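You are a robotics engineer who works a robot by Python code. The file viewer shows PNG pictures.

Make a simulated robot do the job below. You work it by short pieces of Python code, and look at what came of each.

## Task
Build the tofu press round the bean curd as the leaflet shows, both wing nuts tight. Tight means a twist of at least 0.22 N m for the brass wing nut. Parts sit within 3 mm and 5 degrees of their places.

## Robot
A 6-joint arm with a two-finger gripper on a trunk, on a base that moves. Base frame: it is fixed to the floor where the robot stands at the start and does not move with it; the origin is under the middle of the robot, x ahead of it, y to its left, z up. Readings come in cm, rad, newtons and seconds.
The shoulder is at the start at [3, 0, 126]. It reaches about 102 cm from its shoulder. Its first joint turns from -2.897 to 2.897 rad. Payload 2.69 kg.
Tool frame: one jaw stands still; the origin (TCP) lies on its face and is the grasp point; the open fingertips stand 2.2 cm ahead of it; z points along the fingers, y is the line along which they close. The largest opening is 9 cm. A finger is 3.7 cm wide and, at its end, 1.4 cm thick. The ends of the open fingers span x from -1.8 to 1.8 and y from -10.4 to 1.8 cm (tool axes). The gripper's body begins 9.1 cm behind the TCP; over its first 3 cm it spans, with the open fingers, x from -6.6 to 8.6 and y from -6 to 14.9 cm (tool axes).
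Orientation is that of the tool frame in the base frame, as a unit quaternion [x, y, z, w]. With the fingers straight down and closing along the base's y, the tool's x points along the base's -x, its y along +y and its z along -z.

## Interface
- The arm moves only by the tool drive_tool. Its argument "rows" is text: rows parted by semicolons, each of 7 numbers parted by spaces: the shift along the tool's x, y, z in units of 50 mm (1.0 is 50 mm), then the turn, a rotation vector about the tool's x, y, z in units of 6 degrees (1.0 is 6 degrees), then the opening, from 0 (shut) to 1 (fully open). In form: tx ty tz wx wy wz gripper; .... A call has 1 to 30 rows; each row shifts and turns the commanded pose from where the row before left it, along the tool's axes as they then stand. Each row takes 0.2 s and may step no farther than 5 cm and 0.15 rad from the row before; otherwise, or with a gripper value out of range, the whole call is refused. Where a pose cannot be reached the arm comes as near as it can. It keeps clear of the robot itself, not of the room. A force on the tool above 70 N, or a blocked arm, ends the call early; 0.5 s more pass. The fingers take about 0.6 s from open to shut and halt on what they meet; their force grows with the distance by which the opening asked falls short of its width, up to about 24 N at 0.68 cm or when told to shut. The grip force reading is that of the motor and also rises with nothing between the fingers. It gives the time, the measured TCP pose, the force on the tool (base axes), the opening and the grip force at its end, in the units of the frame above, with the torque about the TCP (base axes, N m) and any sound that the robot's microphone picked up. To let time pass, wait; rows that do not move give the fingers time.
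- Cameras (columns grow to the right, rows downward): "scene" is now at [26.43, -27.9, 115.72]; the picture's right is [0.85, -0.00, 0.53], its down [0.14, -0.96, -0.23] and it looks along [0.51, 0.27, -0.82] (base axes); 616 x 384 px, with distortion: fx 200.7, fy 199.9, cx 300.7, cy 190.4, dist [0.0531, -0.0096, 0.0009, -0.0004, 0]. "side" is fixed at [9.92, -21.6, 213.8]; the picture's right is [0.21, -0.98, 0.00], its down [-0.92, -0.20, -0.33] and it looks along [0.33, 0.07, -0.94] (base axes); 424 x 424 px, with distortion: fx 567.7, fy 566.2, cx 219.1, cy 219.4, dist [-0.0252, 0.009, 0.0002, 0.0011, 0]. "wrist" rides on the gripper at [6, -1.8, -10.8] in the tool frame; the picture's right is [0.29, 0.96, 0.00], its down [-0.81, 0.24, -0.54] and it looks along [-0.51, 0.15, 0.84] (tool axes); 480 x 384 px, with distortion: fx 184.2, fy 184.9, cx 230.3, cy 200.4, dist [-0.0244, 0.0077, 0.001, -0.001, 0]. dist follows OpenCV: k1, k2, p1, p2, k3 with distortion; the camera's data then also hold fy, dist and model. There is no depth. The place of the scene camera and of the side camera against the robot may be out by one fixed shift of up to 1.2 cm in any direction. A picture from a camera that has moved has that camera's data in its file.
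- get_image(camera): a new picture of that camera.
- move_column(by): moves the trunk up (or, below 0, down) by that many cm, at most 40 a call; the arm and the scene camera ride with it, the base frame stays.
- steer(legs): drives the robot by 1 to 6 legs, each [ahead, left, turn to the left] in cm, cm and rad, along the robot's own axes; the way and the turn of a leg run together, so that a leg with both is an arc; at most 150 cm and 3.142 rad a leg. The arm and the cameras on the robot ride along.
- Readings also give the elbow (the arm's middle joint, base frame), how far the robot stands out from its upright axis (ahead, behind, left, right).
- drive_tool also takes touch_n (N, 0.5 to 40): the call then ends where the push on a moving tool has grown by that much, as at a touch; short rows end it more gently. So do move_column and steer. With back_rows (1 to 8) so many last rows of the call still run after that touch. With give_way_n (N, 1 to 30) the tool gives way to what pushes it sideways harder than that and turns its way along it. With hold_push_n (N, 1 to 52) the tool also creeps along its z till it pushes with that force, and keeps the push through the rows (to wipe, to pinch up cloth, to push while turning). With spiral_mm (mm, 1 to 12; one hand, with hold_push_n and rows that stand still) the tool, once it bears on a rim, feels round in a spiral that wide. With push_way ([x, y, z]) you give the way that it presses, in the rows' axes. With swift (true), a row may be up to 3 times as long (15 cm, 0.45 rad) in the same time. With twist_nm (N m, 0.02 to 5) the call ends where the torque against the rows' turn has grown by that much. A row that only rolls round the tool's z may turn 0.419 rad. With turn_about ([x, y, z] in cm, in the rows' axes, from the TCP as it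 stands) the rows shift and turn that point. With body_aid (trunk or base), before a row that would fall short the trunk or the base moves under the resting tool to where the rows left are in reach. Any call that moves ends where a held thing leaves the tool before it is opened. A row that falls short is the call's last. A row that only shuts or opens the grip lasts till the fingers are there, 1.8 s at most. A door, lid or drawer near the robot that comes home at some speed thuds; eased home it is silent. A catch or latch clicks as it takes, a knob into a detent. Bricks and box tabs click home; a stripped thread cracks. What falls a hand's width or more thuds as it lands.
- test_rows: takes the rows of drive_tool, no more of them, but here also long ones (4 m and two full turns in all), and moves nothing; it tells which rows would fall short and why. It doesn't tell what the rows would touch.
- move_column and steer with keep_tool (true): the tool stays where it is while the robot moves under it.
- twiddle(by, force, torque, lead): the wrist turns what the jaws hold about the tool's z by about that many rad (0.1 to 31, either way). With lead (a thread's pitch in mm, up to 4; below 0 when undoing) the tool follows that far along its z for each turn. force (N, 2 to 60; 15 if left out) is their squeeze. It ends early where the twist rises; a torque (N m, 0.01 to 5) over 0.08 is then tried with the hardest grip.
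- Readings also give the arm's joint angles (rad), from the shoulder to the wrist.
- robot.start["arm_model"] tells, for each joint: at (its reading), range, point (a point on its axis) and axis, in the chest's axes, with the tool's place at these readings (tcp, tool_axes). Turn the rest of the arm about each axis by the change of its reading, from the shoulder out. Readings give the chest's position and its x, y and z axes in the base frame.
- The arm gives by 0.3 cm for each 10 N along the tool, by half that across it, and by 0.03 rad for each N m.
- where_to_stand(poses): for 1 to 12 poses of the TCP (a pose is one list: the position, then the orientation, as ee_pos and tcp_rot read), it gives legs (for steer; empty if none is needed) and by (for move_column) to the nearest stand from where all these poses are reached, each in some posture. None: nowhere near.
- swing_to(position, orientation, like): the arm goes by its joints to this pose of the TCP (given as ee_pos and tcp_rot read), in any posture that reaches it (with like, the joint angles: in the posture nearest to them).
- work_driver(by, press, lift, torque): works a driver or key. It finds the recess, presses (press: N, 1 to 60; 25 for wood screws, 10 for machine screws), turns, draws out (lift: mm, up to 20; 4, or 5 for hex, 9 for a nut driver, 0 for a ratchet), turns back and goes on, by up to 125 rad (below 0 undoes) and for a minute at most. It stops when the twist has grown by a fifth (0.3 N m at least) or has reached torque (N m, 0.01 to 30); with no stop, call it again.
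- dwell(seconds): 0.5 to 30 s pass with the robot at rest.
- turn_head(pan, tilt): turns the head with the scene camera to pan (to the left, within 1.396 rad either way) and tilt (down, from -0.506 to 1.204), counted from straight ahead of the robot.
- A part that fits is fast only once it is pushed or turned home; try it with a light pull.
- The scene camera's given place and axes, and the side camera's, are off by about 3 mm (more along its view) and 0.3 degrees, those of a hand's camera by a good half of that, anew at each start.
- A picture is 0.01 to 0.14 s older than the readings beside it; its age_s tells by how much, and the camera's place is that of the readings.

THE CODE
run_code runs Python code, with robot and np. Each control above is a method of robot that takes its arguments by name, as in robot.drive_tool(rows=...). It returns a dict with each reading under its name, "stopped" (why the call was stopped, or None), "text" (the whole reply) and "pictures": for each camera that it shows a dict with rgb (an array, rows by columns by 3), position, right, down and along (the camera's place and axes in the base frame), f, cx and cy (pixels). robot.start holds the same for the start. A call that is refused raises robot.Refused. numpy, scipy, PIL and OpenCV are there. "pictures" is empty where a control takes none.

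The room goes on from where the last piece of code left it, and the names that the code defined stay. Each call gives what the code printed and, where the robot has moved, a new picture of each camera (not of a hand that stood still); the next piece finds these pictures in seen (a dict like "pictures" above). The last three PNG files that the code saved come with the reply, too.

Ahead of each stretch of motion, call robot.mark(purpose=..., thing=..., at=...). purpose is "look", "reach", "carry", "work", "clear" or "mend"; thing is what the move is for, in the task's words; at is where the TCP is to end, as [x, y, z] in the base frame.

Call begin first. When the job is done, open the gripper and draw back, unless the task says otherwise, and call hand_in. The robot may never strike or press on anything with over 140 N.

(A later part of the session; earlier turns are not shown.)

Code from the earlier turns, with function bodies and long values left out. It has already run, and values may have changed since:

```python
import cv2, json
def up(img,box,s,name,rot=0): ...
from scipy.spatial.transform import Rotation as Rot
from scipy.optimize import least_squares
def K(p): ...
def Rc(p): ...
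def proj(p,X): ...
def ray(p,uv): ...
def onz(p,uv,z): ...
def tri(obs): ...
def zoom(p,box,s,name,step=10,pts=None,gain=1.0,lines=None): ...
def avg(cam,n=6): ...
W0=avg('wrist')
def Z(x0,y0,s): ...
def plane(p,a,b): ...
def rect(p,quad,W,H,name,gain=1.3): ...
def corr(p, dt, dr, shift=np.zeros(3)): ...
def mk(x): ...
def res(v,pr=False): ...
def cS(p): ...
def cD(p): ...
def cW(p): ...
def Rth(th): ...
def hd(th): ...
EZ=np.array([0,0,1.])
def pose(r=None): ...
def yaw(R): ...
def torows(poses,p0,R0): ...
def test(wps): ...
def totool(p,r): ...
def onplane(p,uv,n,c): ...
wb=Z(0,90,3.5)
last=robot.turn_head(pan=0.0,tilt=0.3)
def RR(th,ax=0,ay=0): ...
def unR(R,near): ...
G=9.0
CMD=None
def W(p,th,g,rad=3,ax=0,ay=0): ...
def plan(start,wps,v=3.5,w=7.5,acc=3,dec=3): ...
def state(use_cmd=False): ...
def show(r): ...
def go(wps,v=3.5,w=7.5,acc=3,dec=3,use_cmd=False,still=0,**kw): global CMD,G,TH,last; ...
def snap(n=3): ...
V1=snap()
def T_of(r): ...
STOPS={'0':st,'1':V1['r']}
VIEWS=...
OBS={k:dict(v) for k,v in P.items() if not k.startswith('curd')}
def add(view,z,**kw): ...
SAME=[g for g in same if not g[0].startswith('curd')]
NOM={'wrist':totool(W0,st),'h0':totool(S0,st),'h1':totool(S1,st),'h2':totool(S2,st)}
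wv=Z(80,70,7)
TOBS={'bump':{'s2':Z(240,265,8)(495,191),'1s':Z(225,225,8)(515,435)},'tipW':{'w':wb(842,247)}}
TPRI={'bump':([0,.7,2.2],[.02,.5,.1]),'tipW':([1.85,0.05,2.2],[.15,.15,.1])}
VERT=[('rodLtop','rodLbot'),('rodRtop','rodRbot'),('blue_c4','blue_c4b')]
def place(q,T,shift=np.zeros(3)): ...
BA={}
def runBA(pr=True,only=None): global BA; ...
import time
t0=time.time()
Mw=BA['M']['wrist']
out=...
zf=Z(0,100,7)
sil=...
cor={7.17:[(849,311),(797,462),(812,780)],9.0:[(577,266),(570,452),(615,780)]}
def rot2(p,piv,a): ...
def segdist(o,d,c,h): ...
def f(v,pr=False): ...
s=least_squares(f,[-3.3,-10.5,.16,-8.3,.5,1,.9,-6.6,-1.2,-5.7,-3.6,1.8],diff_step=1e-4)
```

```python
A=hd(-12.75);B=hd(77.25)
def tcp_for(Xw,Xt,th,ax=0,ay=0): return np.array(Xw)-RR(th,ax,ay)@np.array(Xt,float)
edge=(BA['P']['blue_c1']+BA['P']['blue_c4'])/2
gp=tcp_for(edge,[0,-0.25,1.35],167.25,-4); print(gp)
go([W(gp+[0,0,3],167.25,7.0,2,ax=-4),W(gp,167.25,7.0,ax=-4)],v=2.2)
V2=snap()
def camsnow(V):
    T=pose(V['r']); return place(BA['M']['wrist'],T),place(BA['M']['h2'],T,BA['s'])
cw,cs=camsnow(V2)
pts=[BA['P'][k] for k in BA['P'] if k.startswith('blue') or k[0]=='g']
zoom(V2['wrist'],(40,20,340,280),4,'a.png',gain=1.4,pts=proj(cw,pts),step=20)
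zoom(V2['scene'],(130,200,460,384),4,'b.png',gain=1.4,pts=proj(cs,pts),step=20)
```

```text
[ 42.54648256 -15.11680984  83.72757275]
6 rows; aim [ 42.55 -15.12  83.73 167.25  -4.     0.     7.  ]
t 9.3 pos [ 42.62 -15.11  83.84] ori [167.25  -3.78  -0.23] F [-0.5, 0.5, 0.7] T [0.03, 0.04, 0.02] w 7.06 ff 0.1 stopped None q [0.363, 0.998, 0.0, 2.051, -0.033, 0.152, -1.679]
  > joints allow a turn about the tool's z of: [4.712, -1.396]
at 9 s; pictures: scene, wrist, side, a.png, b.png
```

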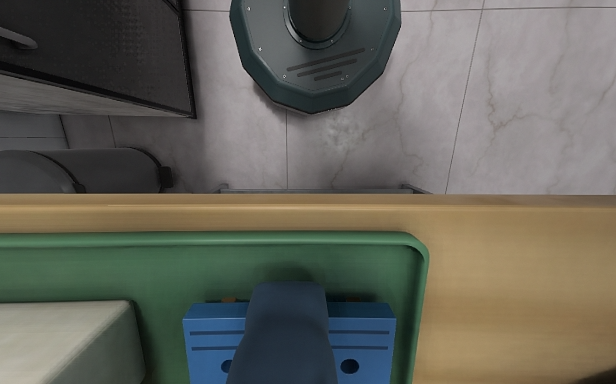

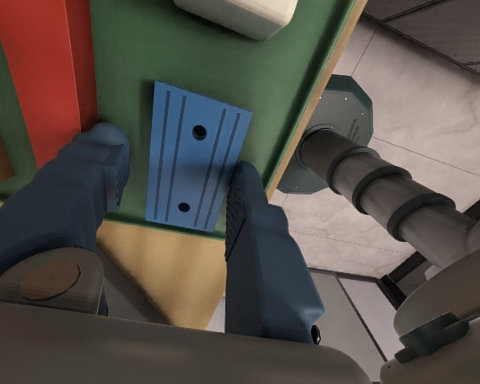

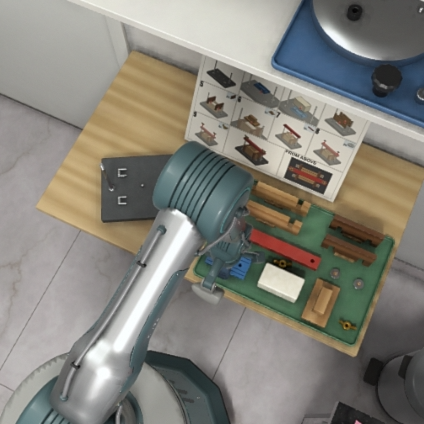

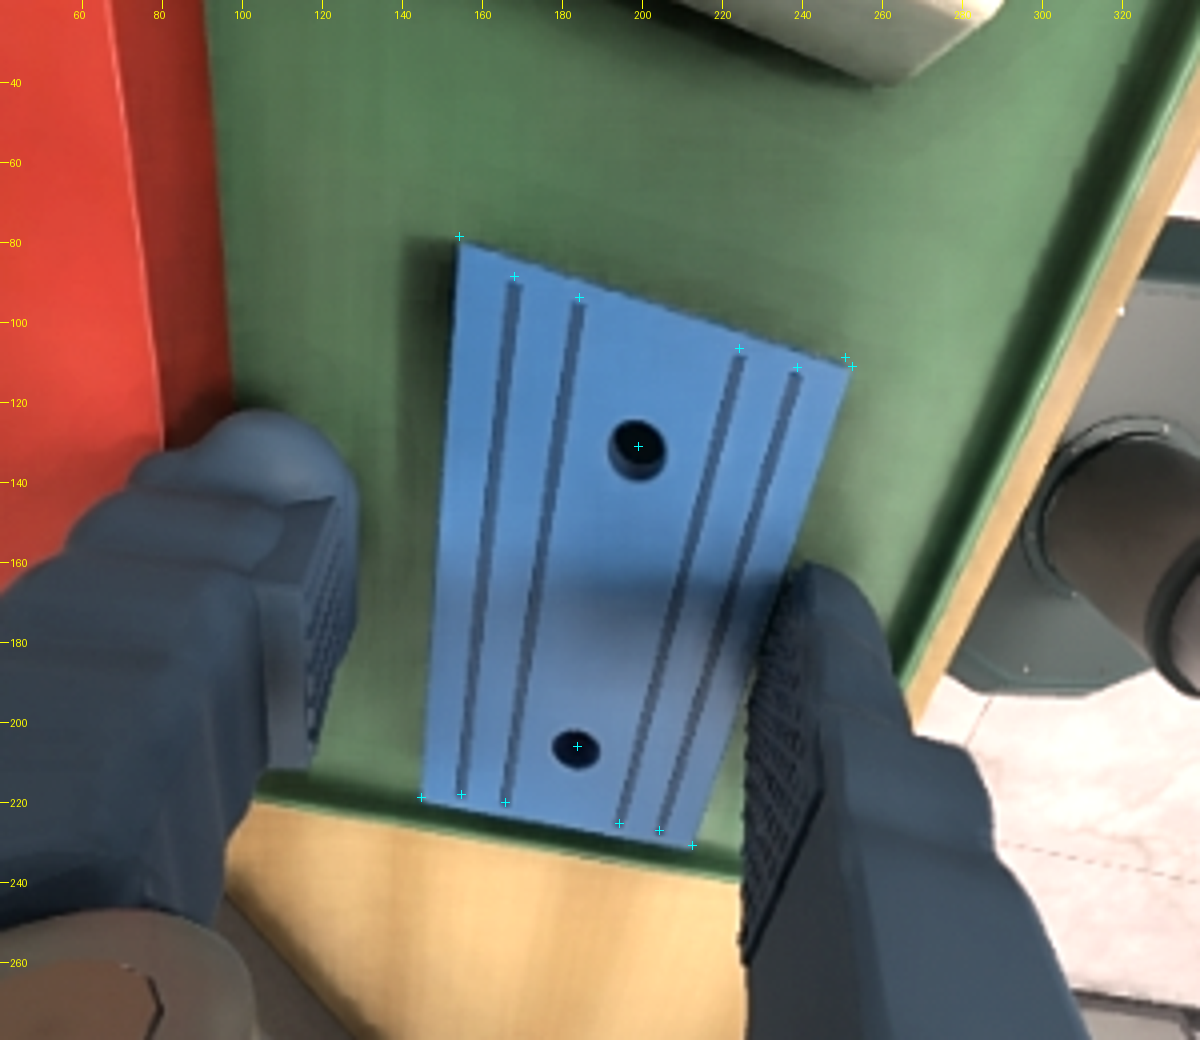

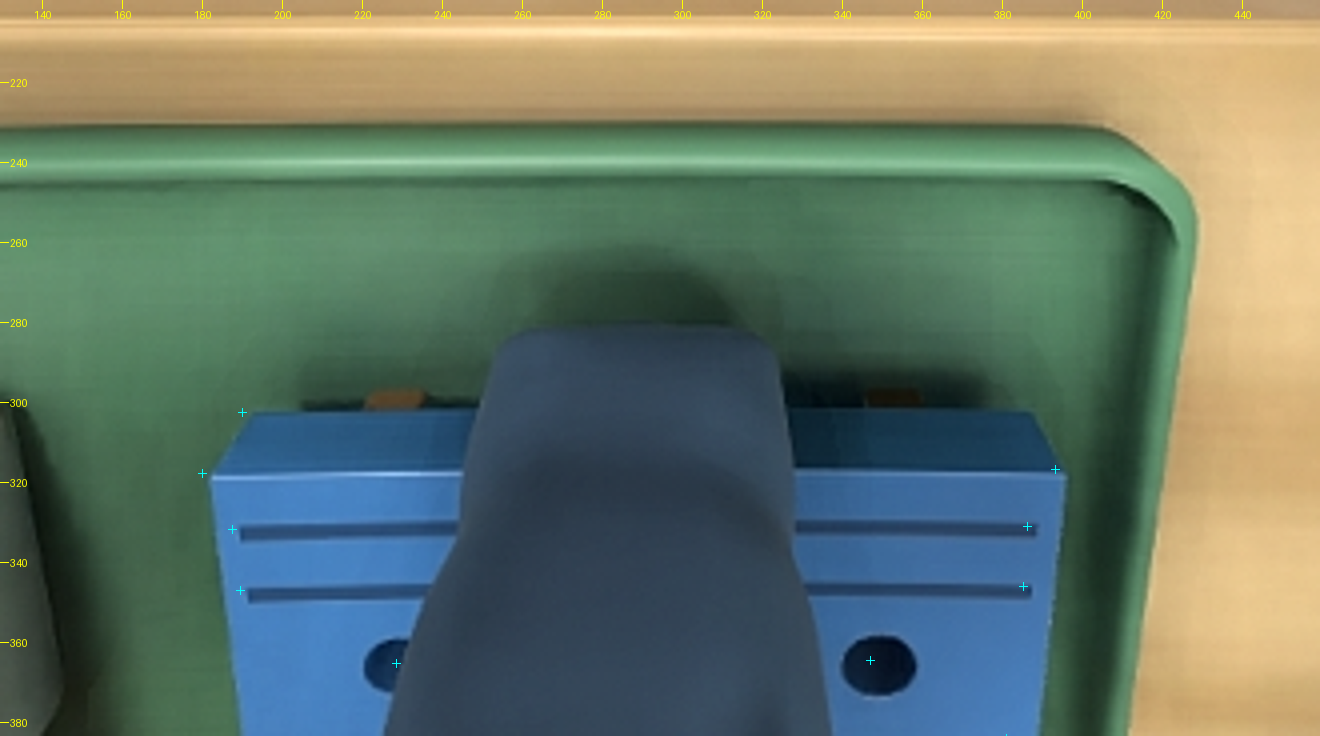

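```python
def grip(g,shift=(0,0,0),n=1,**kw):
    """close/open to g cm, with a small tool-axes shift in the first row"""
    global last,G,CMD
    s=np.array(shift,float)/5
    rows='; '.join([f'{s[0]:.5f} {s[1]:.5f} {s[2]:.5f} 0 0 0 {g/9:.4f}']*(1 if np.any(s) else 0)+[f'0 0 0 0 0 0 {g/9:.4f}']*n)
    last=robot.drive_tool(rows=rows,**kw); G=g
    if CMD is not None: CMD=(CMD[0]+CMD[1]@np.array(shift,float),CMD[1])
    show(last); return last
grip(0,(0,-0.12,0.08))
V3=snap()
zoom(V3['wrist'],(100,60,280,250),6,'a.png',gain=1.4)
```

```text
t 10.5 pos [ 42.63 -15.08  83.67] ori [167.25  -3.47  -0.43] F [-0.4, 0.5, -0.7] T [-0.03, 0.01, -0.01] w 5.66 ff 24.7 stopped None q [0.365, 1.002, 0.0, 2.047, -0.017, 0.15, -1.696]
  > joints allow a turn about the tool's z of: [4.712, -1.396]
at 11 s; pictures: scene, wrist, side, a.png
```

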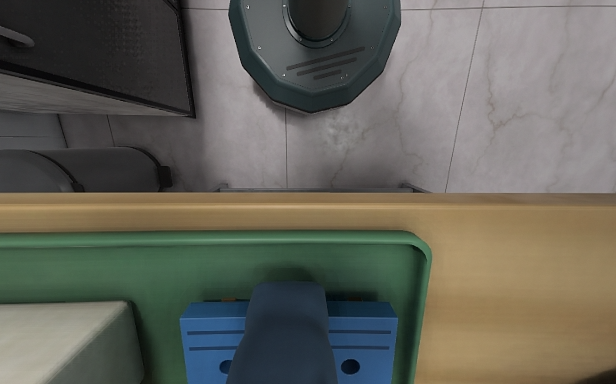

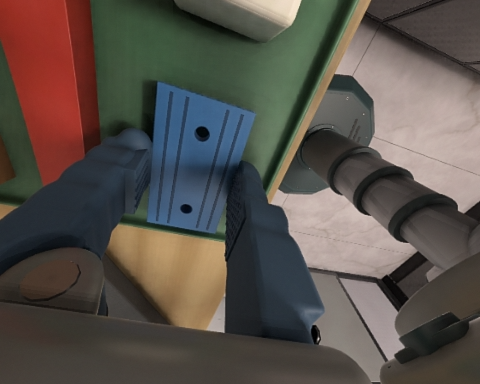

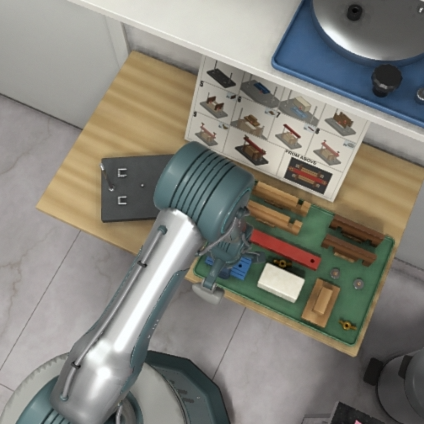

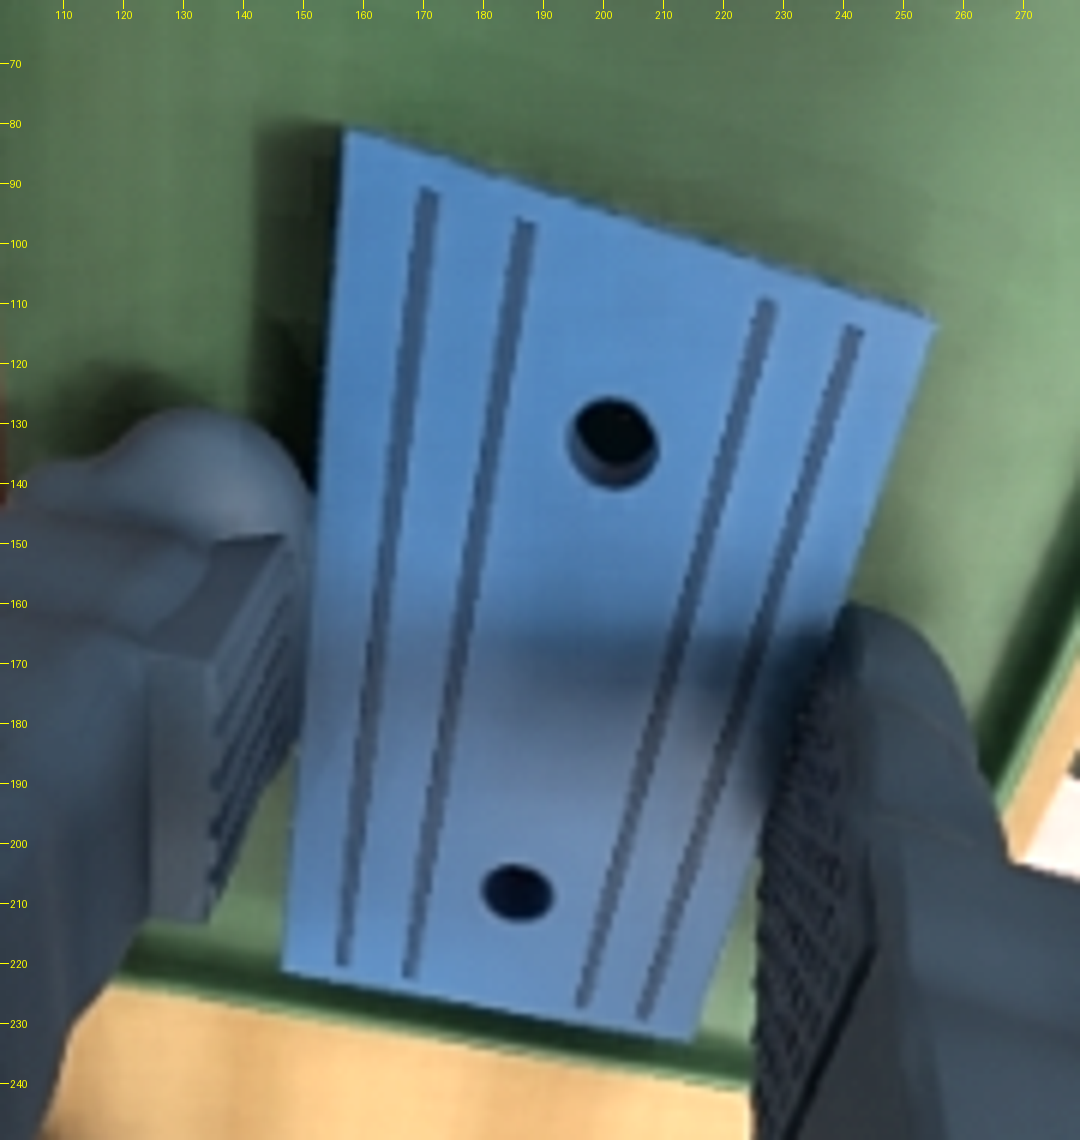

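```python
PC=(BA['P']['rodLtop']+BA['P']['rodRtop']+BA['P']['pinL']+BA['P']['pinR'])/4; PC[2]=82.75
U=hd(16.0);Vv=hd(106.0)
p,R=pose()
hov=PC-U*2.85; hov[2]=87.5
robot.mark(purpose="carry",thing="blue drain plate",at=[*map(float,hov[:2]),84.9])
go([W(p+[0,0,4.3],167.25,0,3,ax=-3.6),W([48.5,2.5,88.3],194,0,7,ax=-3.6),W(hov,196,0,ax=-3.6)],v=3.2)
V4=snap()
cw,cs=camsnow(V4)
pts=[BA['P'][k] for k in BA['P'] if k[:3] in('bas','pin','rod')]
zoom(V4['wrist'],(0,0,400,340),3.4,'a.png',gain=1.5,pts=proj(cw,pts),step=20)
zoom(V4['scene'],(0,160,616,384),2.5,'b.png',gain=1.5,pts=proj(cs,pts),step=20)
```

```text
13 rows; aim [ 57.55   5.67  87.5  196.    -3.6    0.     0.  ]
t 14.1 pos [57.76  5.54 87.29] ori [195.78  -3.94   0.11] F [0.2, 0.3, -0.3] T [0.0, 0.0, 0.02] w 5.66 ff 24.2 stopped None q [-0.108, 1.028, 0.0, 1.677, -0.03, 0.499, -1.71]
  > joints allow a turn about the tool's z of: [4.712, -1.222]
at 14 s; pictures: scene, wrist, side, a.png, b.png
```

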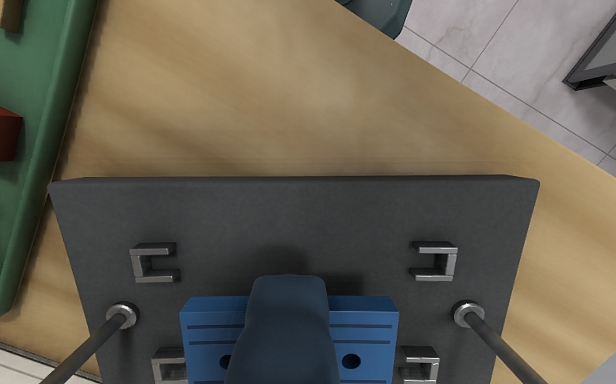

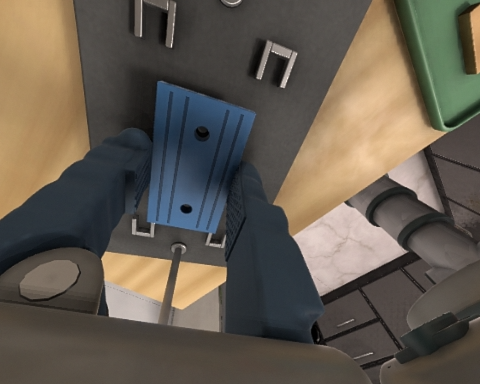

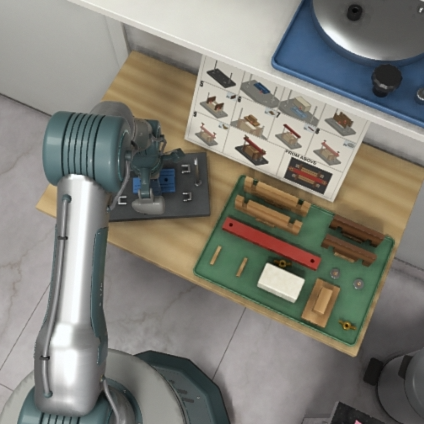

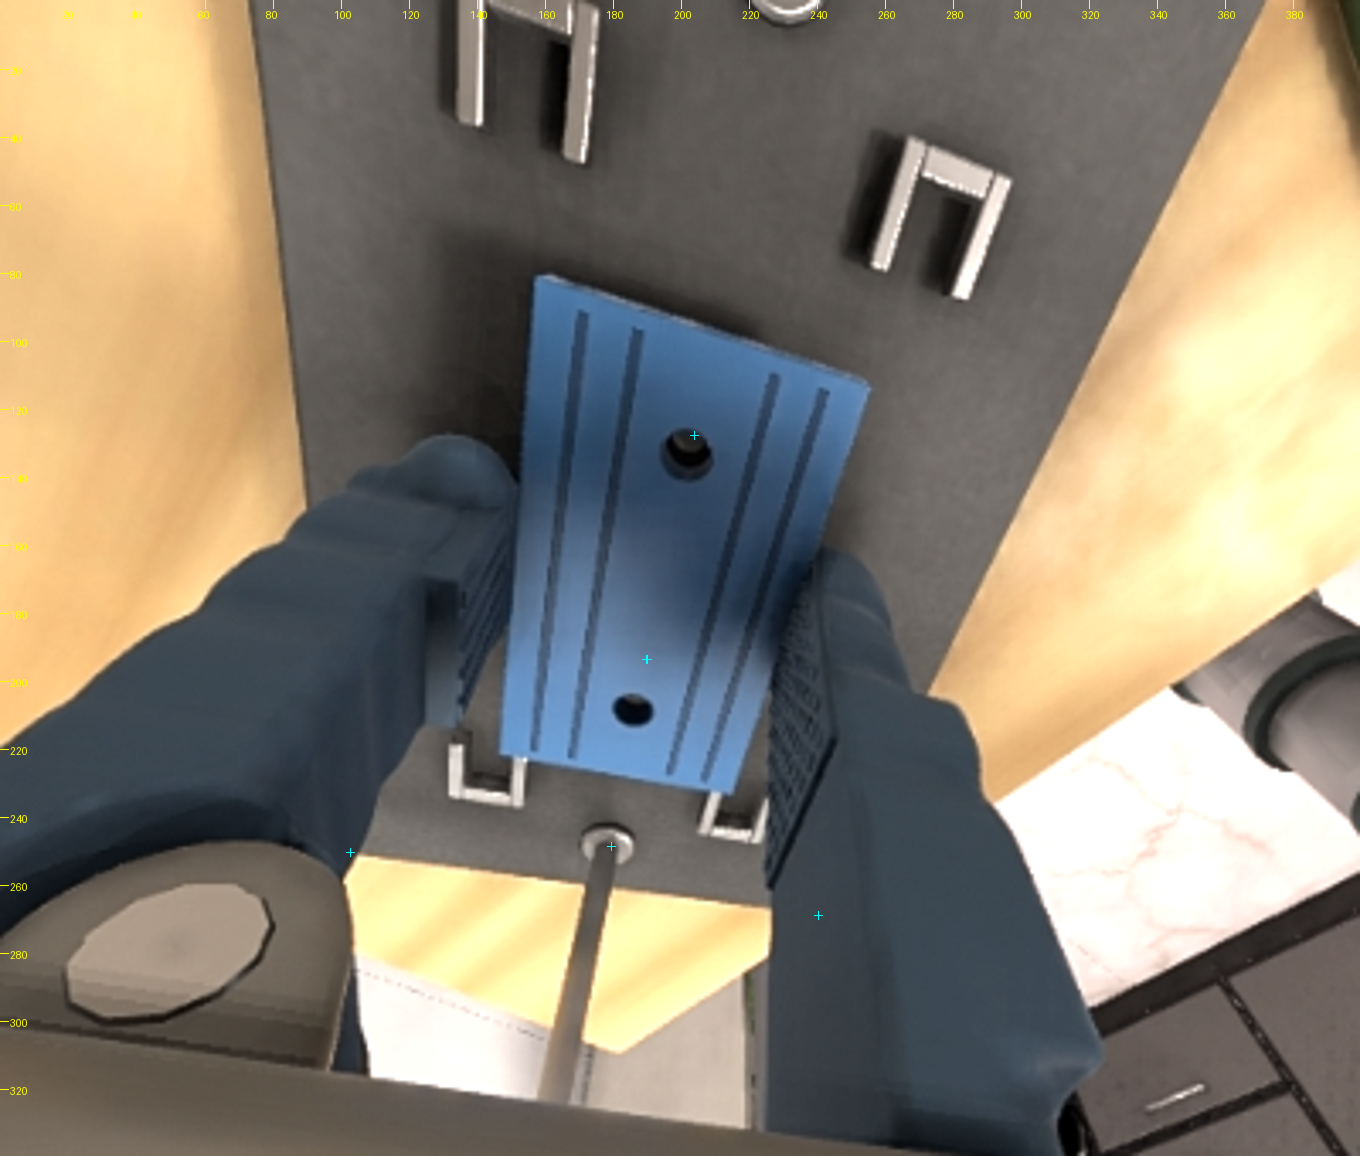

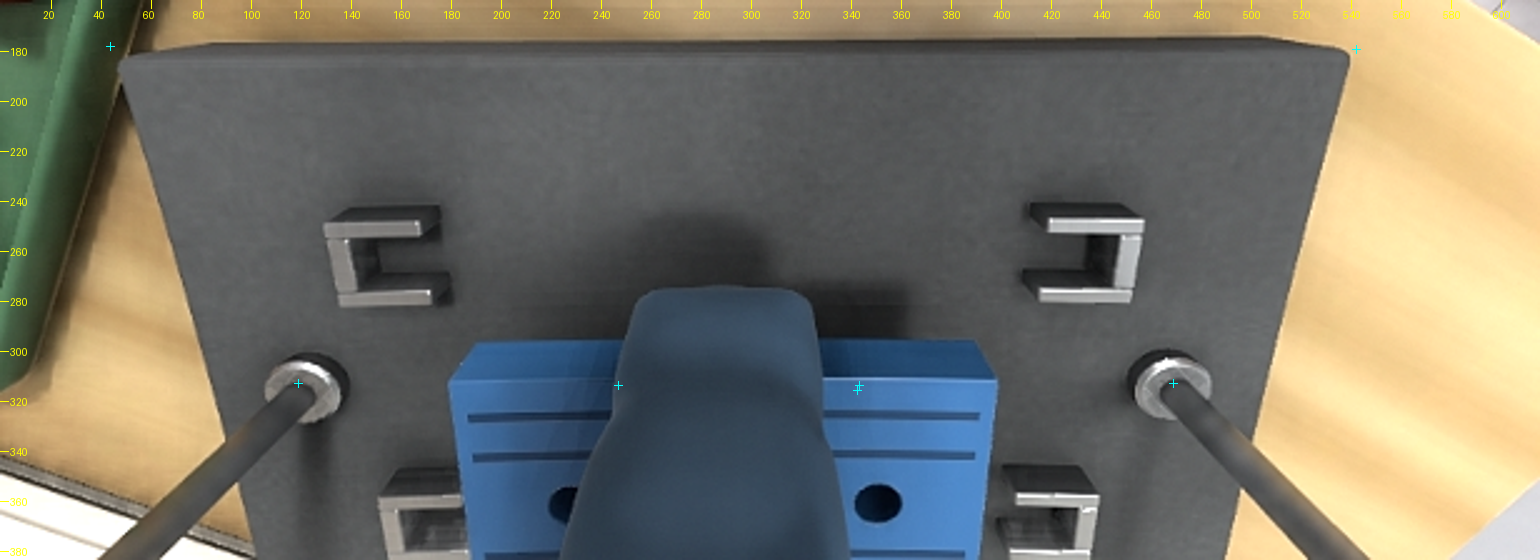

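```python
zoom(V4['scene'],(95,230,245,384),8,'a.png',gain=1.6)
zoom(V4['scene'],(335,230,495,384),8,'b.png',gain=1.6)
im=V4['wrist']['rgb']
zoom(V4['wrist'],(120,0,310,145),7,'c.png',gain=1.3)
```

```text
at 14 s; pictures: a.png, b.png, c.png
```

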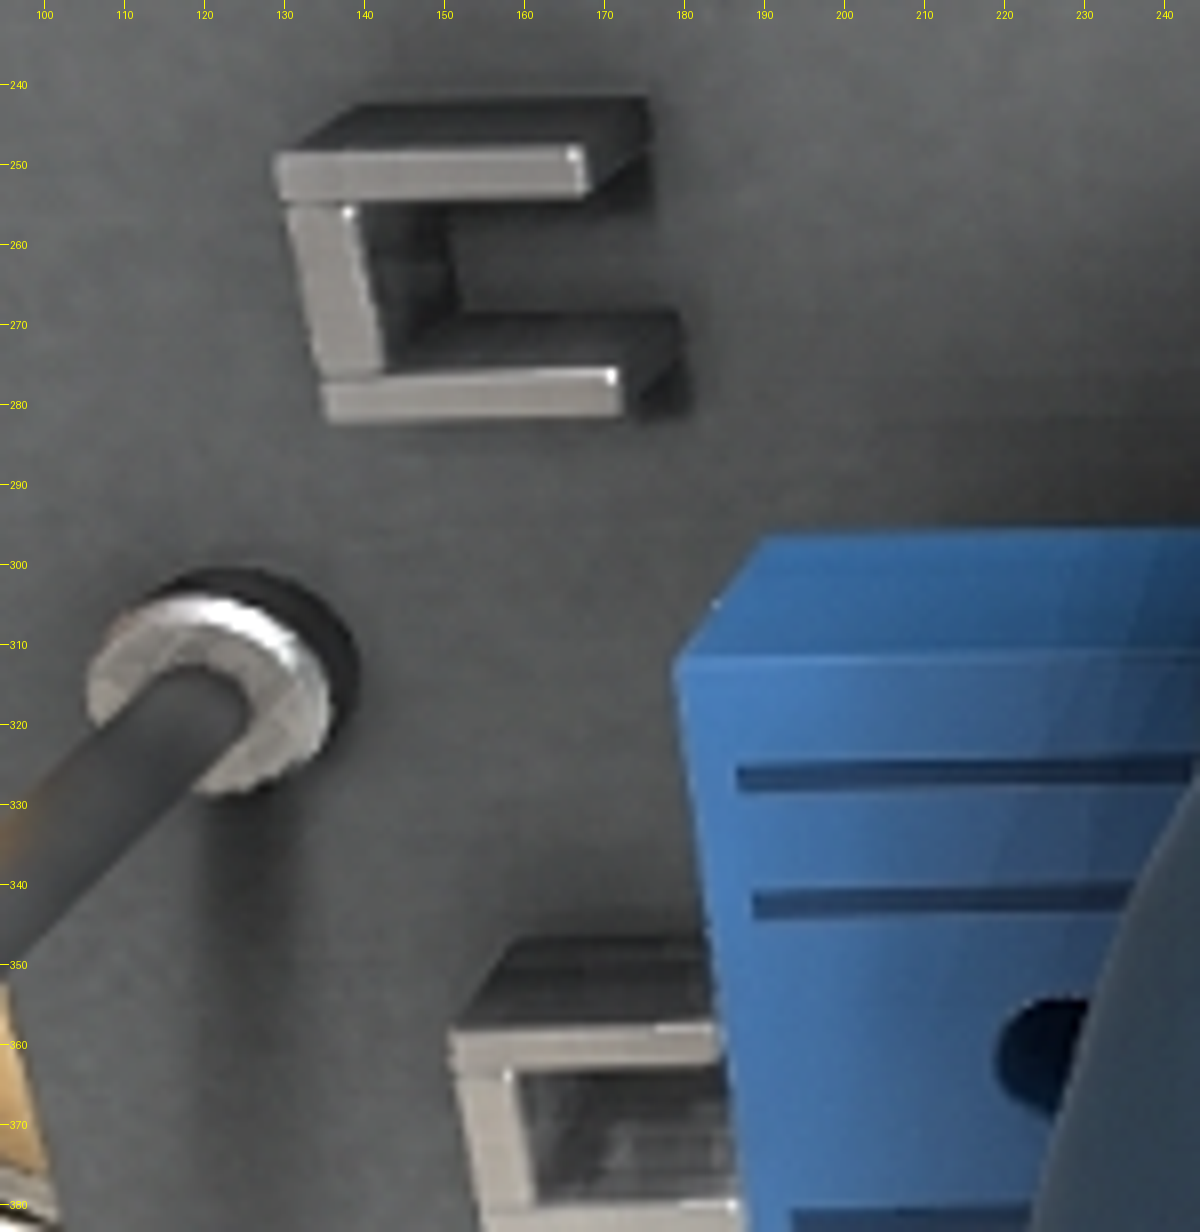

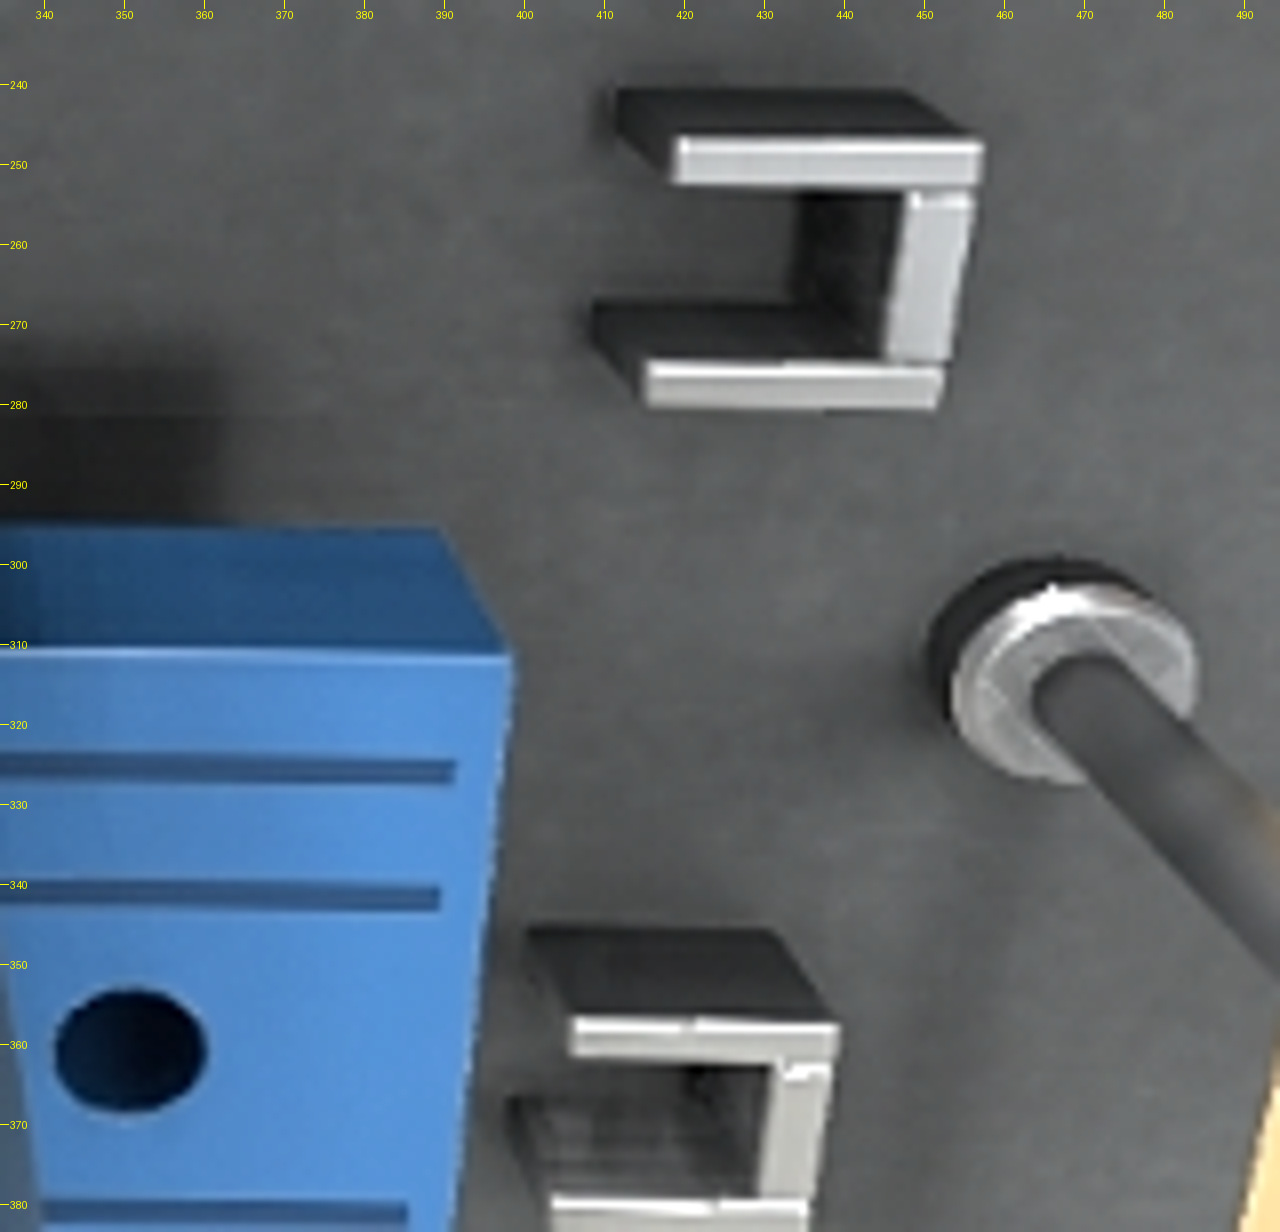

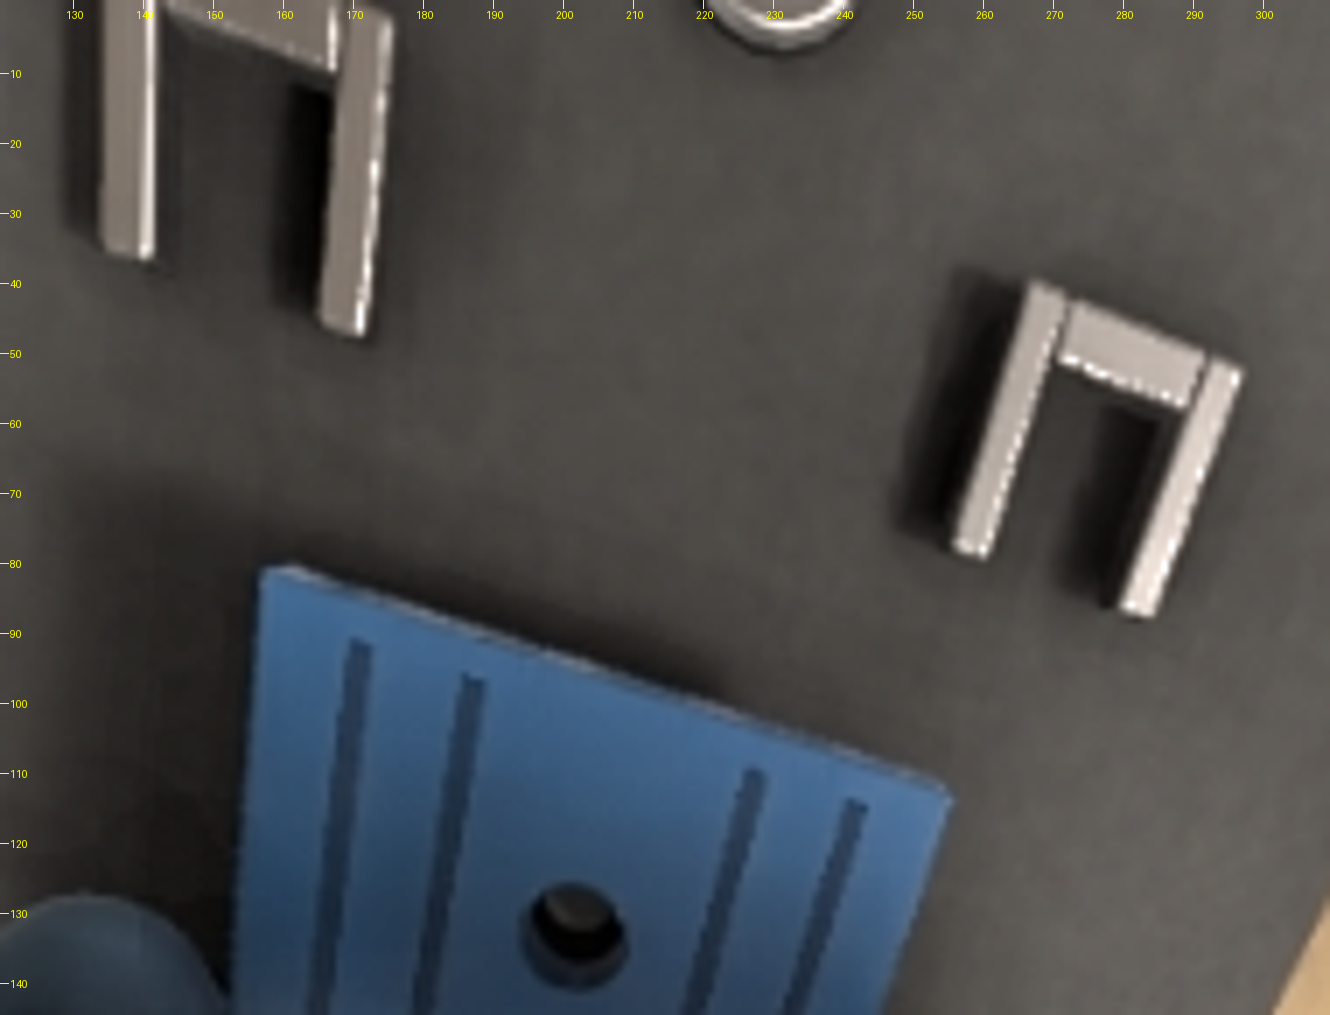

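```python
zoom(V4['wrist'],(115,190,240,270),10,'a.png',gain=1.2)
```

```text
at 14 s; pictures: a.png
```

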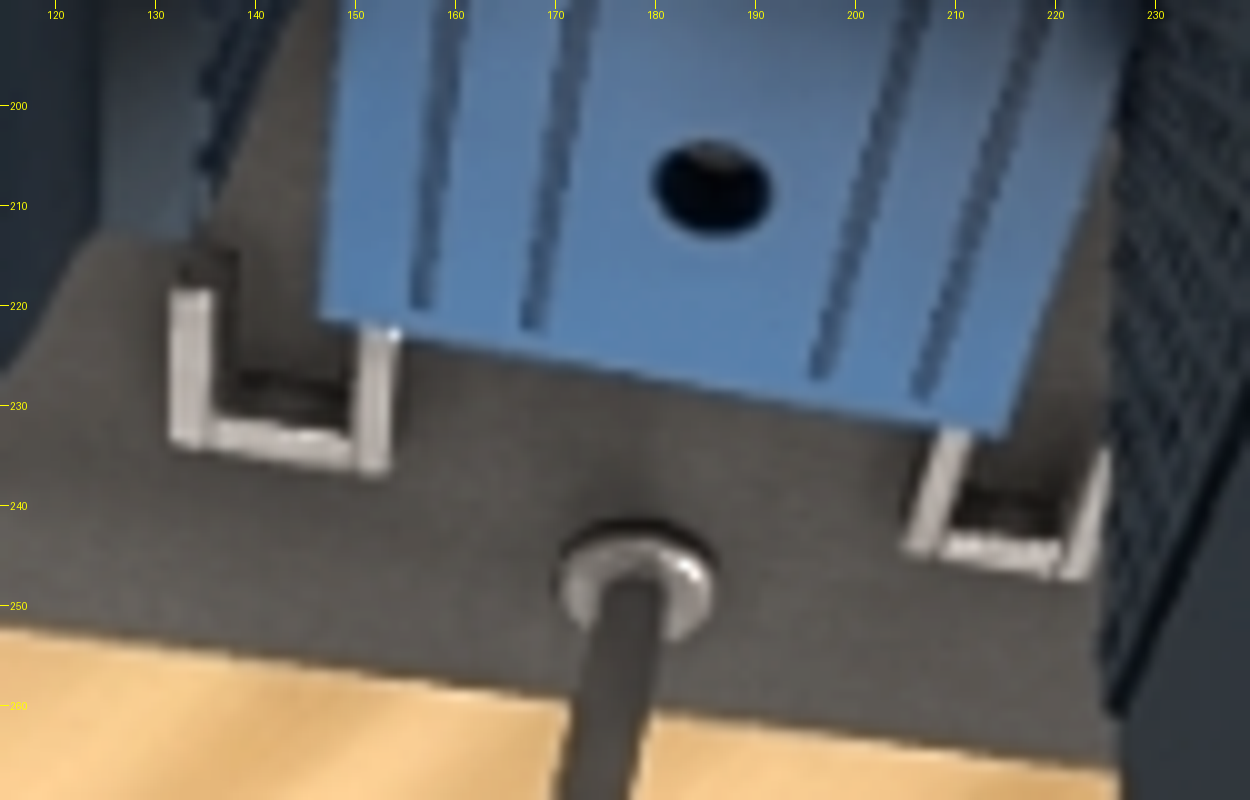

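```python
PAR={}   # name -> (init, sigma)
MOBS=[]  # (view, fn(g,T)->Nx3, Nx2, sigma)
XRES=[]
def runBA(pr=True,only=(),nfev=25):
    global BA
    blocks={}; init=[]
    def reg(n,v):
        v=np.array(BA.get('x',{}).get(n,v),float); blocks[n]=slice(len(init),len(init)+len(v)); init.extend(v)
    for n in['Mw','Ms','Md']+HS: reg(n,np.zeros(6))
    reg('s',np.zeros(3))
    for k in STOPS: reg('T'+k,np.zeros(6))
    for k,o in OBS.items():
        reg('P'+k,BA['x']['P'+k] if 'P'+k in BA.get('x',{}) else tri([(VIEWS[c][2],uv) for c,uv in o.items()])[0])
    for k in TOBS: reg('Q'+k,TPRI[k][0])
    for k in PAR: reg(k,PAR[k][0])
    R0={k:pose(r) for k,r in STOPS.items()}
    def build(v):
        g=lambda n:v[blocks[n]]
        T={}
        for k,(p,R) in R0.items():
            d=g('T'+k); T[k]=(p+d[:3],cv2.Rodrigues(d[3:].copy())[0]@R)
        M={'wrist':corr(NOM['wrist'],g('Mw')[:3],g('Mw')[3:])}
        for h in HS:
            d=g('Ms')+g(h); M[h]=corr(NOM[h],d[:3],d[3:])
        C={}
        for n,(kind,k,p) in VIEWS.items():
            C[n]=corr(p,g('Md')[:3],g('Md')[3:],g('s')) if kind=='side' else place(M[kind],T[k],np.zeros(3) if kind=='wrist' else g('s'))
        return g,T,M,C
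    byview={n:[(k,o[n]) for k,o in OBS.items() if n in o] for n in VIEWS}
    def res(v):
        g,T,M,C=build(v)
        r=[g('Mw')/np.r_[.15,.15,.25,[.003]*3],g('Ms')/np.r_[.25,.25,.4,[.005]*3],g('Md')/np.r_[.25,.25,.4,[.005]*3],g('s')/.6]
        r+=[g(h)/np.r_[[.08]*3,[.002]*3] for h in HS]
        r+=[g('T'+k)/np.r_[[.07]*3,[.003]*3] for k in STOPS]
        r+=[(g(k)-PAR[k][0])/PAR[k][1] for k in PAR]
        for n,l in byview.items():
            if l: r.append(((proj(C[n],[g('P'+k) for k,_ in l])-np.array([u for _,u in l]))/np.array([[SG.get(k,.3)] for k,_ in l])).ravel())
        for k,o in TOBS.items():
            q=g('Q'+k); r.append((q-TPRI[k][0])/TPRI[k][1])
            for n,uv in o.items():
                p,R=T[VIEWS[n][1]]; r.append((proj(C[n],p+R@q)[0]-uv)/.5)
        for s_ in SAME:
            z=np.array([g('P'+k)[2] for k in s_]); r.append((z-z.mean())/.02)
        for a,b in VERT: r.append((g('P'+a)[:2]-g('P'+b)[:2])/.04)
        for n,fn,uv,sg in MOBS: r.append(((proj(C[n],fn(g,T))-uv)/sg).ravel())
        for fn in XRES: r.append(np.ravel(fn(g,T,C)))
        return np.concatenate(r)
    s=least_squares(res,np.array(init),loss='soft_l1',f_scale=1.5,x_scale='jac',max_nfev=nfev,ftol=1e-5)
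    g,T,M,C=build(s.x)
    BA=dict(x={n:g(n).copy() for n in blocks},T=T,M=M,C=C,s=g('s').copy(),P={k:g('P'+k).copy() for k in OBS})
    if pr:
        print('cost',s.cost)
        for n in blocks:
            if n[0]!='P': print(n,np.round(g(n),3))
        for k,o in OBS.items():
            if any(k.startswith(t) for t in only):
                print(f'{k:9s}',np.round(g('P'+k),2),' '.join(f'{c}:{np.linalg.norm(proj(C[c],g("P"+k))[0]-uv):.1f}' for c,uv in o.items()))
        for n,fn,uv,sg in MOBS: print(n,np.round(np.linalg.norm(proj(C[n],fn(g,T))-uv,axis=1),1))
HS=['h0','h1','h2']; SG={k:1.0 for k in OBS if k.startswith('base') or k.endswith('bot')}
def addstop(k,V,h='h2'):
    STOPS[k]=V['r']; VIEWS[k+'s']=(h,k,V['scene']); VIEWS[k+'w']=('wrist',k,V['wrist'])
addstop('4',V4)
PAR['press']=(np.array([60.3,6.45,82.7,16.]),np.array([1,1,1,2.]))
PAR['brk']=(np.array([2.7,3,4.2,4.5,6.9,8.6,9.1,.8]),np.full(8,1.))
def pw(q,L):  # press coords -> world
    L=np.atleast_2d(L); return q[:3]+np.outer(L[:,0],hd(q[3]))+np.outer(L[:,1],hd(q[3]+90))+np.outer(L[:,2],EZ)
def brk(view,z,items):
    def fn(g,T):
        b=g('brk'); return pw(g('press'),[[(1 if s[0]=='+' else -1)*b[int(s[1])],(1 if s[2]=='+' else -1)*b[4+int(s[3])],b[7] if s[4]=='t' else 0] for s in items])
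    MOBS.append((view,fn,np.array([z(*xy) for xy in items.values()]),.4))
brk('4s',Z(95,230,8),{'-3-2t':(273,153),'-3-0t':(583,143),'-2-0t':(590,197),'-3-0b':(648,96),'-1-0t':(620,367),'-0-0t':(624,416),'-0-2t':(329,423),'-1-0b':(680,311),'-1-1t':(386,373),'-2-1t':(357,203),'+0-2t':(447,1029),'+1-1t':(514,1072)})
brk('4s',Z(335,230,8),{'-3+0t':(676,136),'-3+2t':(986,141),'-2+0t':(672,184),'-3+0b':(615,88),'-1+0t':(645,360),'-0+0t':(644,408),'-0+2t':(939,411),'-1+0b':(592,302),'-1+1t':(884,360),'+0+0t':(571,1015),'+0+2t':(841,1023),'+1+0t':(568,1056),'+0+0b':(526,926),'+2+0t':(551,1194)})
brk('4w',Z(120,0,7),{'-0-2t':(1029,277),'-3-2t':(1246,369),'-3-0t':(1154,620),'-2-0t':(1117,611),'-1-0t':(988,561),'-0-0t':(950,549),'+0-2t':(395,14),'+0-0t':(366,340),'+1-0t':(317,326),'+2-0t':(154,263),'+3-0t':(102,250)})
brk('4w',Z(115,190,10),{'+3+0t':(170,287),'+2+0t':(213,289),'+3+2t':(168,443),'+0+2t':(391,475),'-0+2t':(902,550),'-3+2t':(1088,583)})
PAR['rod']=(np.array([10.75,14.3,3.0,.4]),np.array([1,1,.3,.3]))
XRES.append(lambda g,T,C:(pw(g('press'),[[0,g('rod')[0],g('rod')[1]],[0,-g('rod')[0],g('rod')[1]]])-np.array([g('ProdLtop'),g('ProdRtop')]))/.05)
XRES.append(lambda g,T,C:(pw(g('press'),[[0,g('rod')[2],0],[0,-g('rod')[2],0]])[:,:2]-np.array([g('PpinL'),g('PpinR')])[:,:2])/.08)
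MOBS.append(('4s',lambda g,T:pw(g('press'),[[0,-g('rod')[0],g('rod')[3]],[0,g('rod')[0],g('rod')[3]]]),np.array([Z(95,230,8)(203,703),Z(335,230,8)(1081,692)]),.8))
MOBS.append(('4w',lambda g,T:pw(g('press'),[[0,g('rod')[0],g('rod')[3]]]),np.array([Z(115,190,10)(633,594)]),.6))
# held plate
PAR['held1']=(np.zeros(6),np.array([1,1,1,.1,.1,.1]))
p3,R3=pose(V3['r'])
def heldplate(keys):
    def fn(g,T):
        X=np.array([g('P'+k) for k in keys]); d=g('held1'); L=(X-p3)@R3; L=L@cv2.Rodrigues(d[3:].copy())[0].T+d[:3]
        p,R=T['4']; return p+L@R.T
    return fn
def hobs(view,z,**kw): MOBS.append((view,heldplate(list(kw)),np.array([z(*xy) for xy in kw.values()]),.4))
hobs('4w',Z(120,0,7),g4r=(361,641),g3r=(474,676),g2r=(756,768),g1r=(857,799),blue_c4=(955,792),blueH2=(574,936))
hobs('4w',Z(115,190,10),blue_c2=(318,319),g4l=(421,310),g3l=(532,331),g2l=(819,380),g1l=(921,399),blue_c1=(1003,440),blueH1=(713,190))
hobs('4s',Z(95,230,8),blue_c4=(673,661),blue_c4b=(762,537),g1r=(737,779),g2r=(752,906))
hobs('4s',Z(335,230,8),blue_c1=(515,654),g1l=(456,773),g2l=(440,899),blueH1=(131,1050))
t0=time.time(); runBA(only=('rod','pin','blue')); print(time.time()-t0)
gx=lambda n:BA['x'][n]
def inpress(X):
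    q=gx('press'); d=np.atleast_2d(X)-q[:3]; return np.c_[d@hd(q[3]),d@hd(q[3]+90),d[:,2]]
print(np.round(inpress(heldplate(['blueH1','blueH2','blue_c1','blue_c2','blue_c3','blue_c4','blue_c4b'])(gx,BA['T'])),2))
```

```text
cost 72.47030600772045
Mw [-0.111 -0.004 -0.127 -0.001  0.002  0.002]
Ms [-0.036 -0.08  -0.01  -0.002 -0.001 -0.001]
Md [-0.058  0.048 -0.231 -0.004  0.003 -0.002]
h0 [ 0.028  0.042 -0.023  0.001  0.     0.001]
h1 [-0.    -0.002 -0.022 -0.     0.    -0.001]
h2 [-0.032 -0.049  0.047 -0.001 -0.001  0.   ]
s [0.046 0.682 0.361]
T0 [-0.003  0.006  0.003 -0.    -0.    -0.   ]
T1 [ 0.046 -0.015 -0.007  0.002 -0.     0.   ]
T4 [-0.036  0.005 -0.002 -0.002  0.002 -0.001]
Qbump [0.    1.22  2.221]
QtipW [1.645 0.148 2.171]
press [60.409  6.474 82.925 16.234]
brk [2.708 3.1   4.465 4.852 6.982 8.591 9.052 0.705]
rod [10.764 14.084  2.988  0.308]
held1 [-0.064  0.219 -0.048  0.003 -0.006 -0.001]
pinL      [59.57  9.37 83.37] d:0.2 s:0.2 w:0.0 s1:0.0
pinR      [61.23  3.63 83.37] d:0.1 s:0.1 w:0.1 s1:0.1
rodLtop   [57.4  16.81 97.01] d:0.2 s:0.2 w:0.5 s1:0.4
rodRtop   [63.41 -3.88 97.  ] d:0.1 s:0.2 s1:0.1
rodLbot   [57.4  16.81 83.14] d:0.6 s:0.2 w:0.1 s1:0.4 1w:0.7
rodRbot   [63.4  -3.88 83.06] d:0.6 s:0.5 s1:0.6
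blueH1    [ 46.23 -12.85  82.36] d:0.2 s:0.3 w:0.1 s1:0.2 1s:0.2 1w:0.2
blueH2    [ 44.91 -18.7   82.35] d:0.3 s:0.1 s1:0.2 1s:0.2 1w:0.0
blue_c1   [ 43.88 -10.2   82.34] d:0.0 s:0.2 w:0.7 s1:0.2 1s:0.3 1w:0.4
blue_c2   [ 49.51 -11.47  82.35] d:0.2 s:0.2 s1:0.3 1s:0.2 1w:0.3
blue_c3   [ 47.27 -21.36  82.35] d:0.2 s:0.3 s1:0.3 1s:0.4 1w:0.3 s2:0.1
blue_c4   [ 41.64 -20.08  82.35] d:0.3 s:0.5 1s:0.2 1w:0.1 s2:0.2
blue_c4b  [ 41.63 -20.07  81.44] 1s:0.3 s2:0.1
pinLt     [59.64  9.38 83.52] 1w:0.0 1s:0.0
4s [0.1 0.4 0.3 0.1 0.1 0.3 0.1 0.5 0.1 0.6 0.2 0.4]
4s [0.1 0.3 0.5 0.6 0.3 0.4 0.2 0.6 0.6 0.1 0.1 0.3 0.1 0.1]
4w [0.3 0.2 0.6 0.3 0.3 0.2 0.3 0.2 0.4 0.6 0.6]
4w [0.3 0.6 0.5 0.1 0.3 0.2]
4s [0.2 0.1]
4w [0.4]
4w [0.2 0.1 0.3 0.1 0.5 0.2]
4w [0.2 0.1 0.  0.3 0.2 0.2 0.1]
4s [0.  0.2 0.2 0.1]
4s [0.1 0.1 0.2 0.1]
8.280518054962158
[[-0.02  2.86  3.08]
 [-0.06 -3.13  3.1 ]
 [-2.88  4.95  3.07]
 [ 2.89  4.91  3.04]
 [ 2.81 -5.22  3.09]
 [-2.96 -5.17  3.14]
 [-2.98 -5.18  2.23]]
at 14 s; pictures: none, as the robot has not moved
```

```python
U=hd(gx('press')[3]);Vv=hd(gx('press')[3]+90);PC=gx('press')[:3].copy()
def rel(d,dth=0,dax=0,day=0,g=None,rad=1,base=None):
    s=state()[0] if base is None else base
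    return W(s[:3]+np.array(d),s[3]+dth,G if g is None else g,rad,s[4]+dax,s[5]+day)
dl=U*0.04+Vv*0.135-Vv*np.radians(.4)*2.9
go([rel(dl-EZ*1.0,.4,rad=.3),rel(dl-EZ*2.45,.4)],v=.6,acc=1,dec=2,touch_n=5)
V5=snap()
zoom(V5['wrist'],(100,30,310,250),5,'a.png',gain=1.6)
```

```text
6 rows; aim [ 57.77   5.66  84.84 196.18  -3.94   0.11   0.  ]
t 15.7 pos [57.7   5.6  85.78] ori [196.26  -3.94   0.09] F [0.2, 0.9, -0.7] T [0.0, 0.03, 0.0] w 5.66 ff 24.2 stopped stopped in row 5: the force on the tool changed by as much as was asked; the commanded pose now lies on the row's line, as far along as the tool got q [-0.11, 1.059, 0.0, 1.662, -0.033, 0.485, -1.714]
  > joints allow a turn about the tool's z of: [4.712, -1.222]
  > stopped in row 5: the force on the tool changed by as much as was asked; the commanded pose now lies on the row's line, as far along as the tool got
at 16 s; pictures: scene, wrist, side, a.png
```

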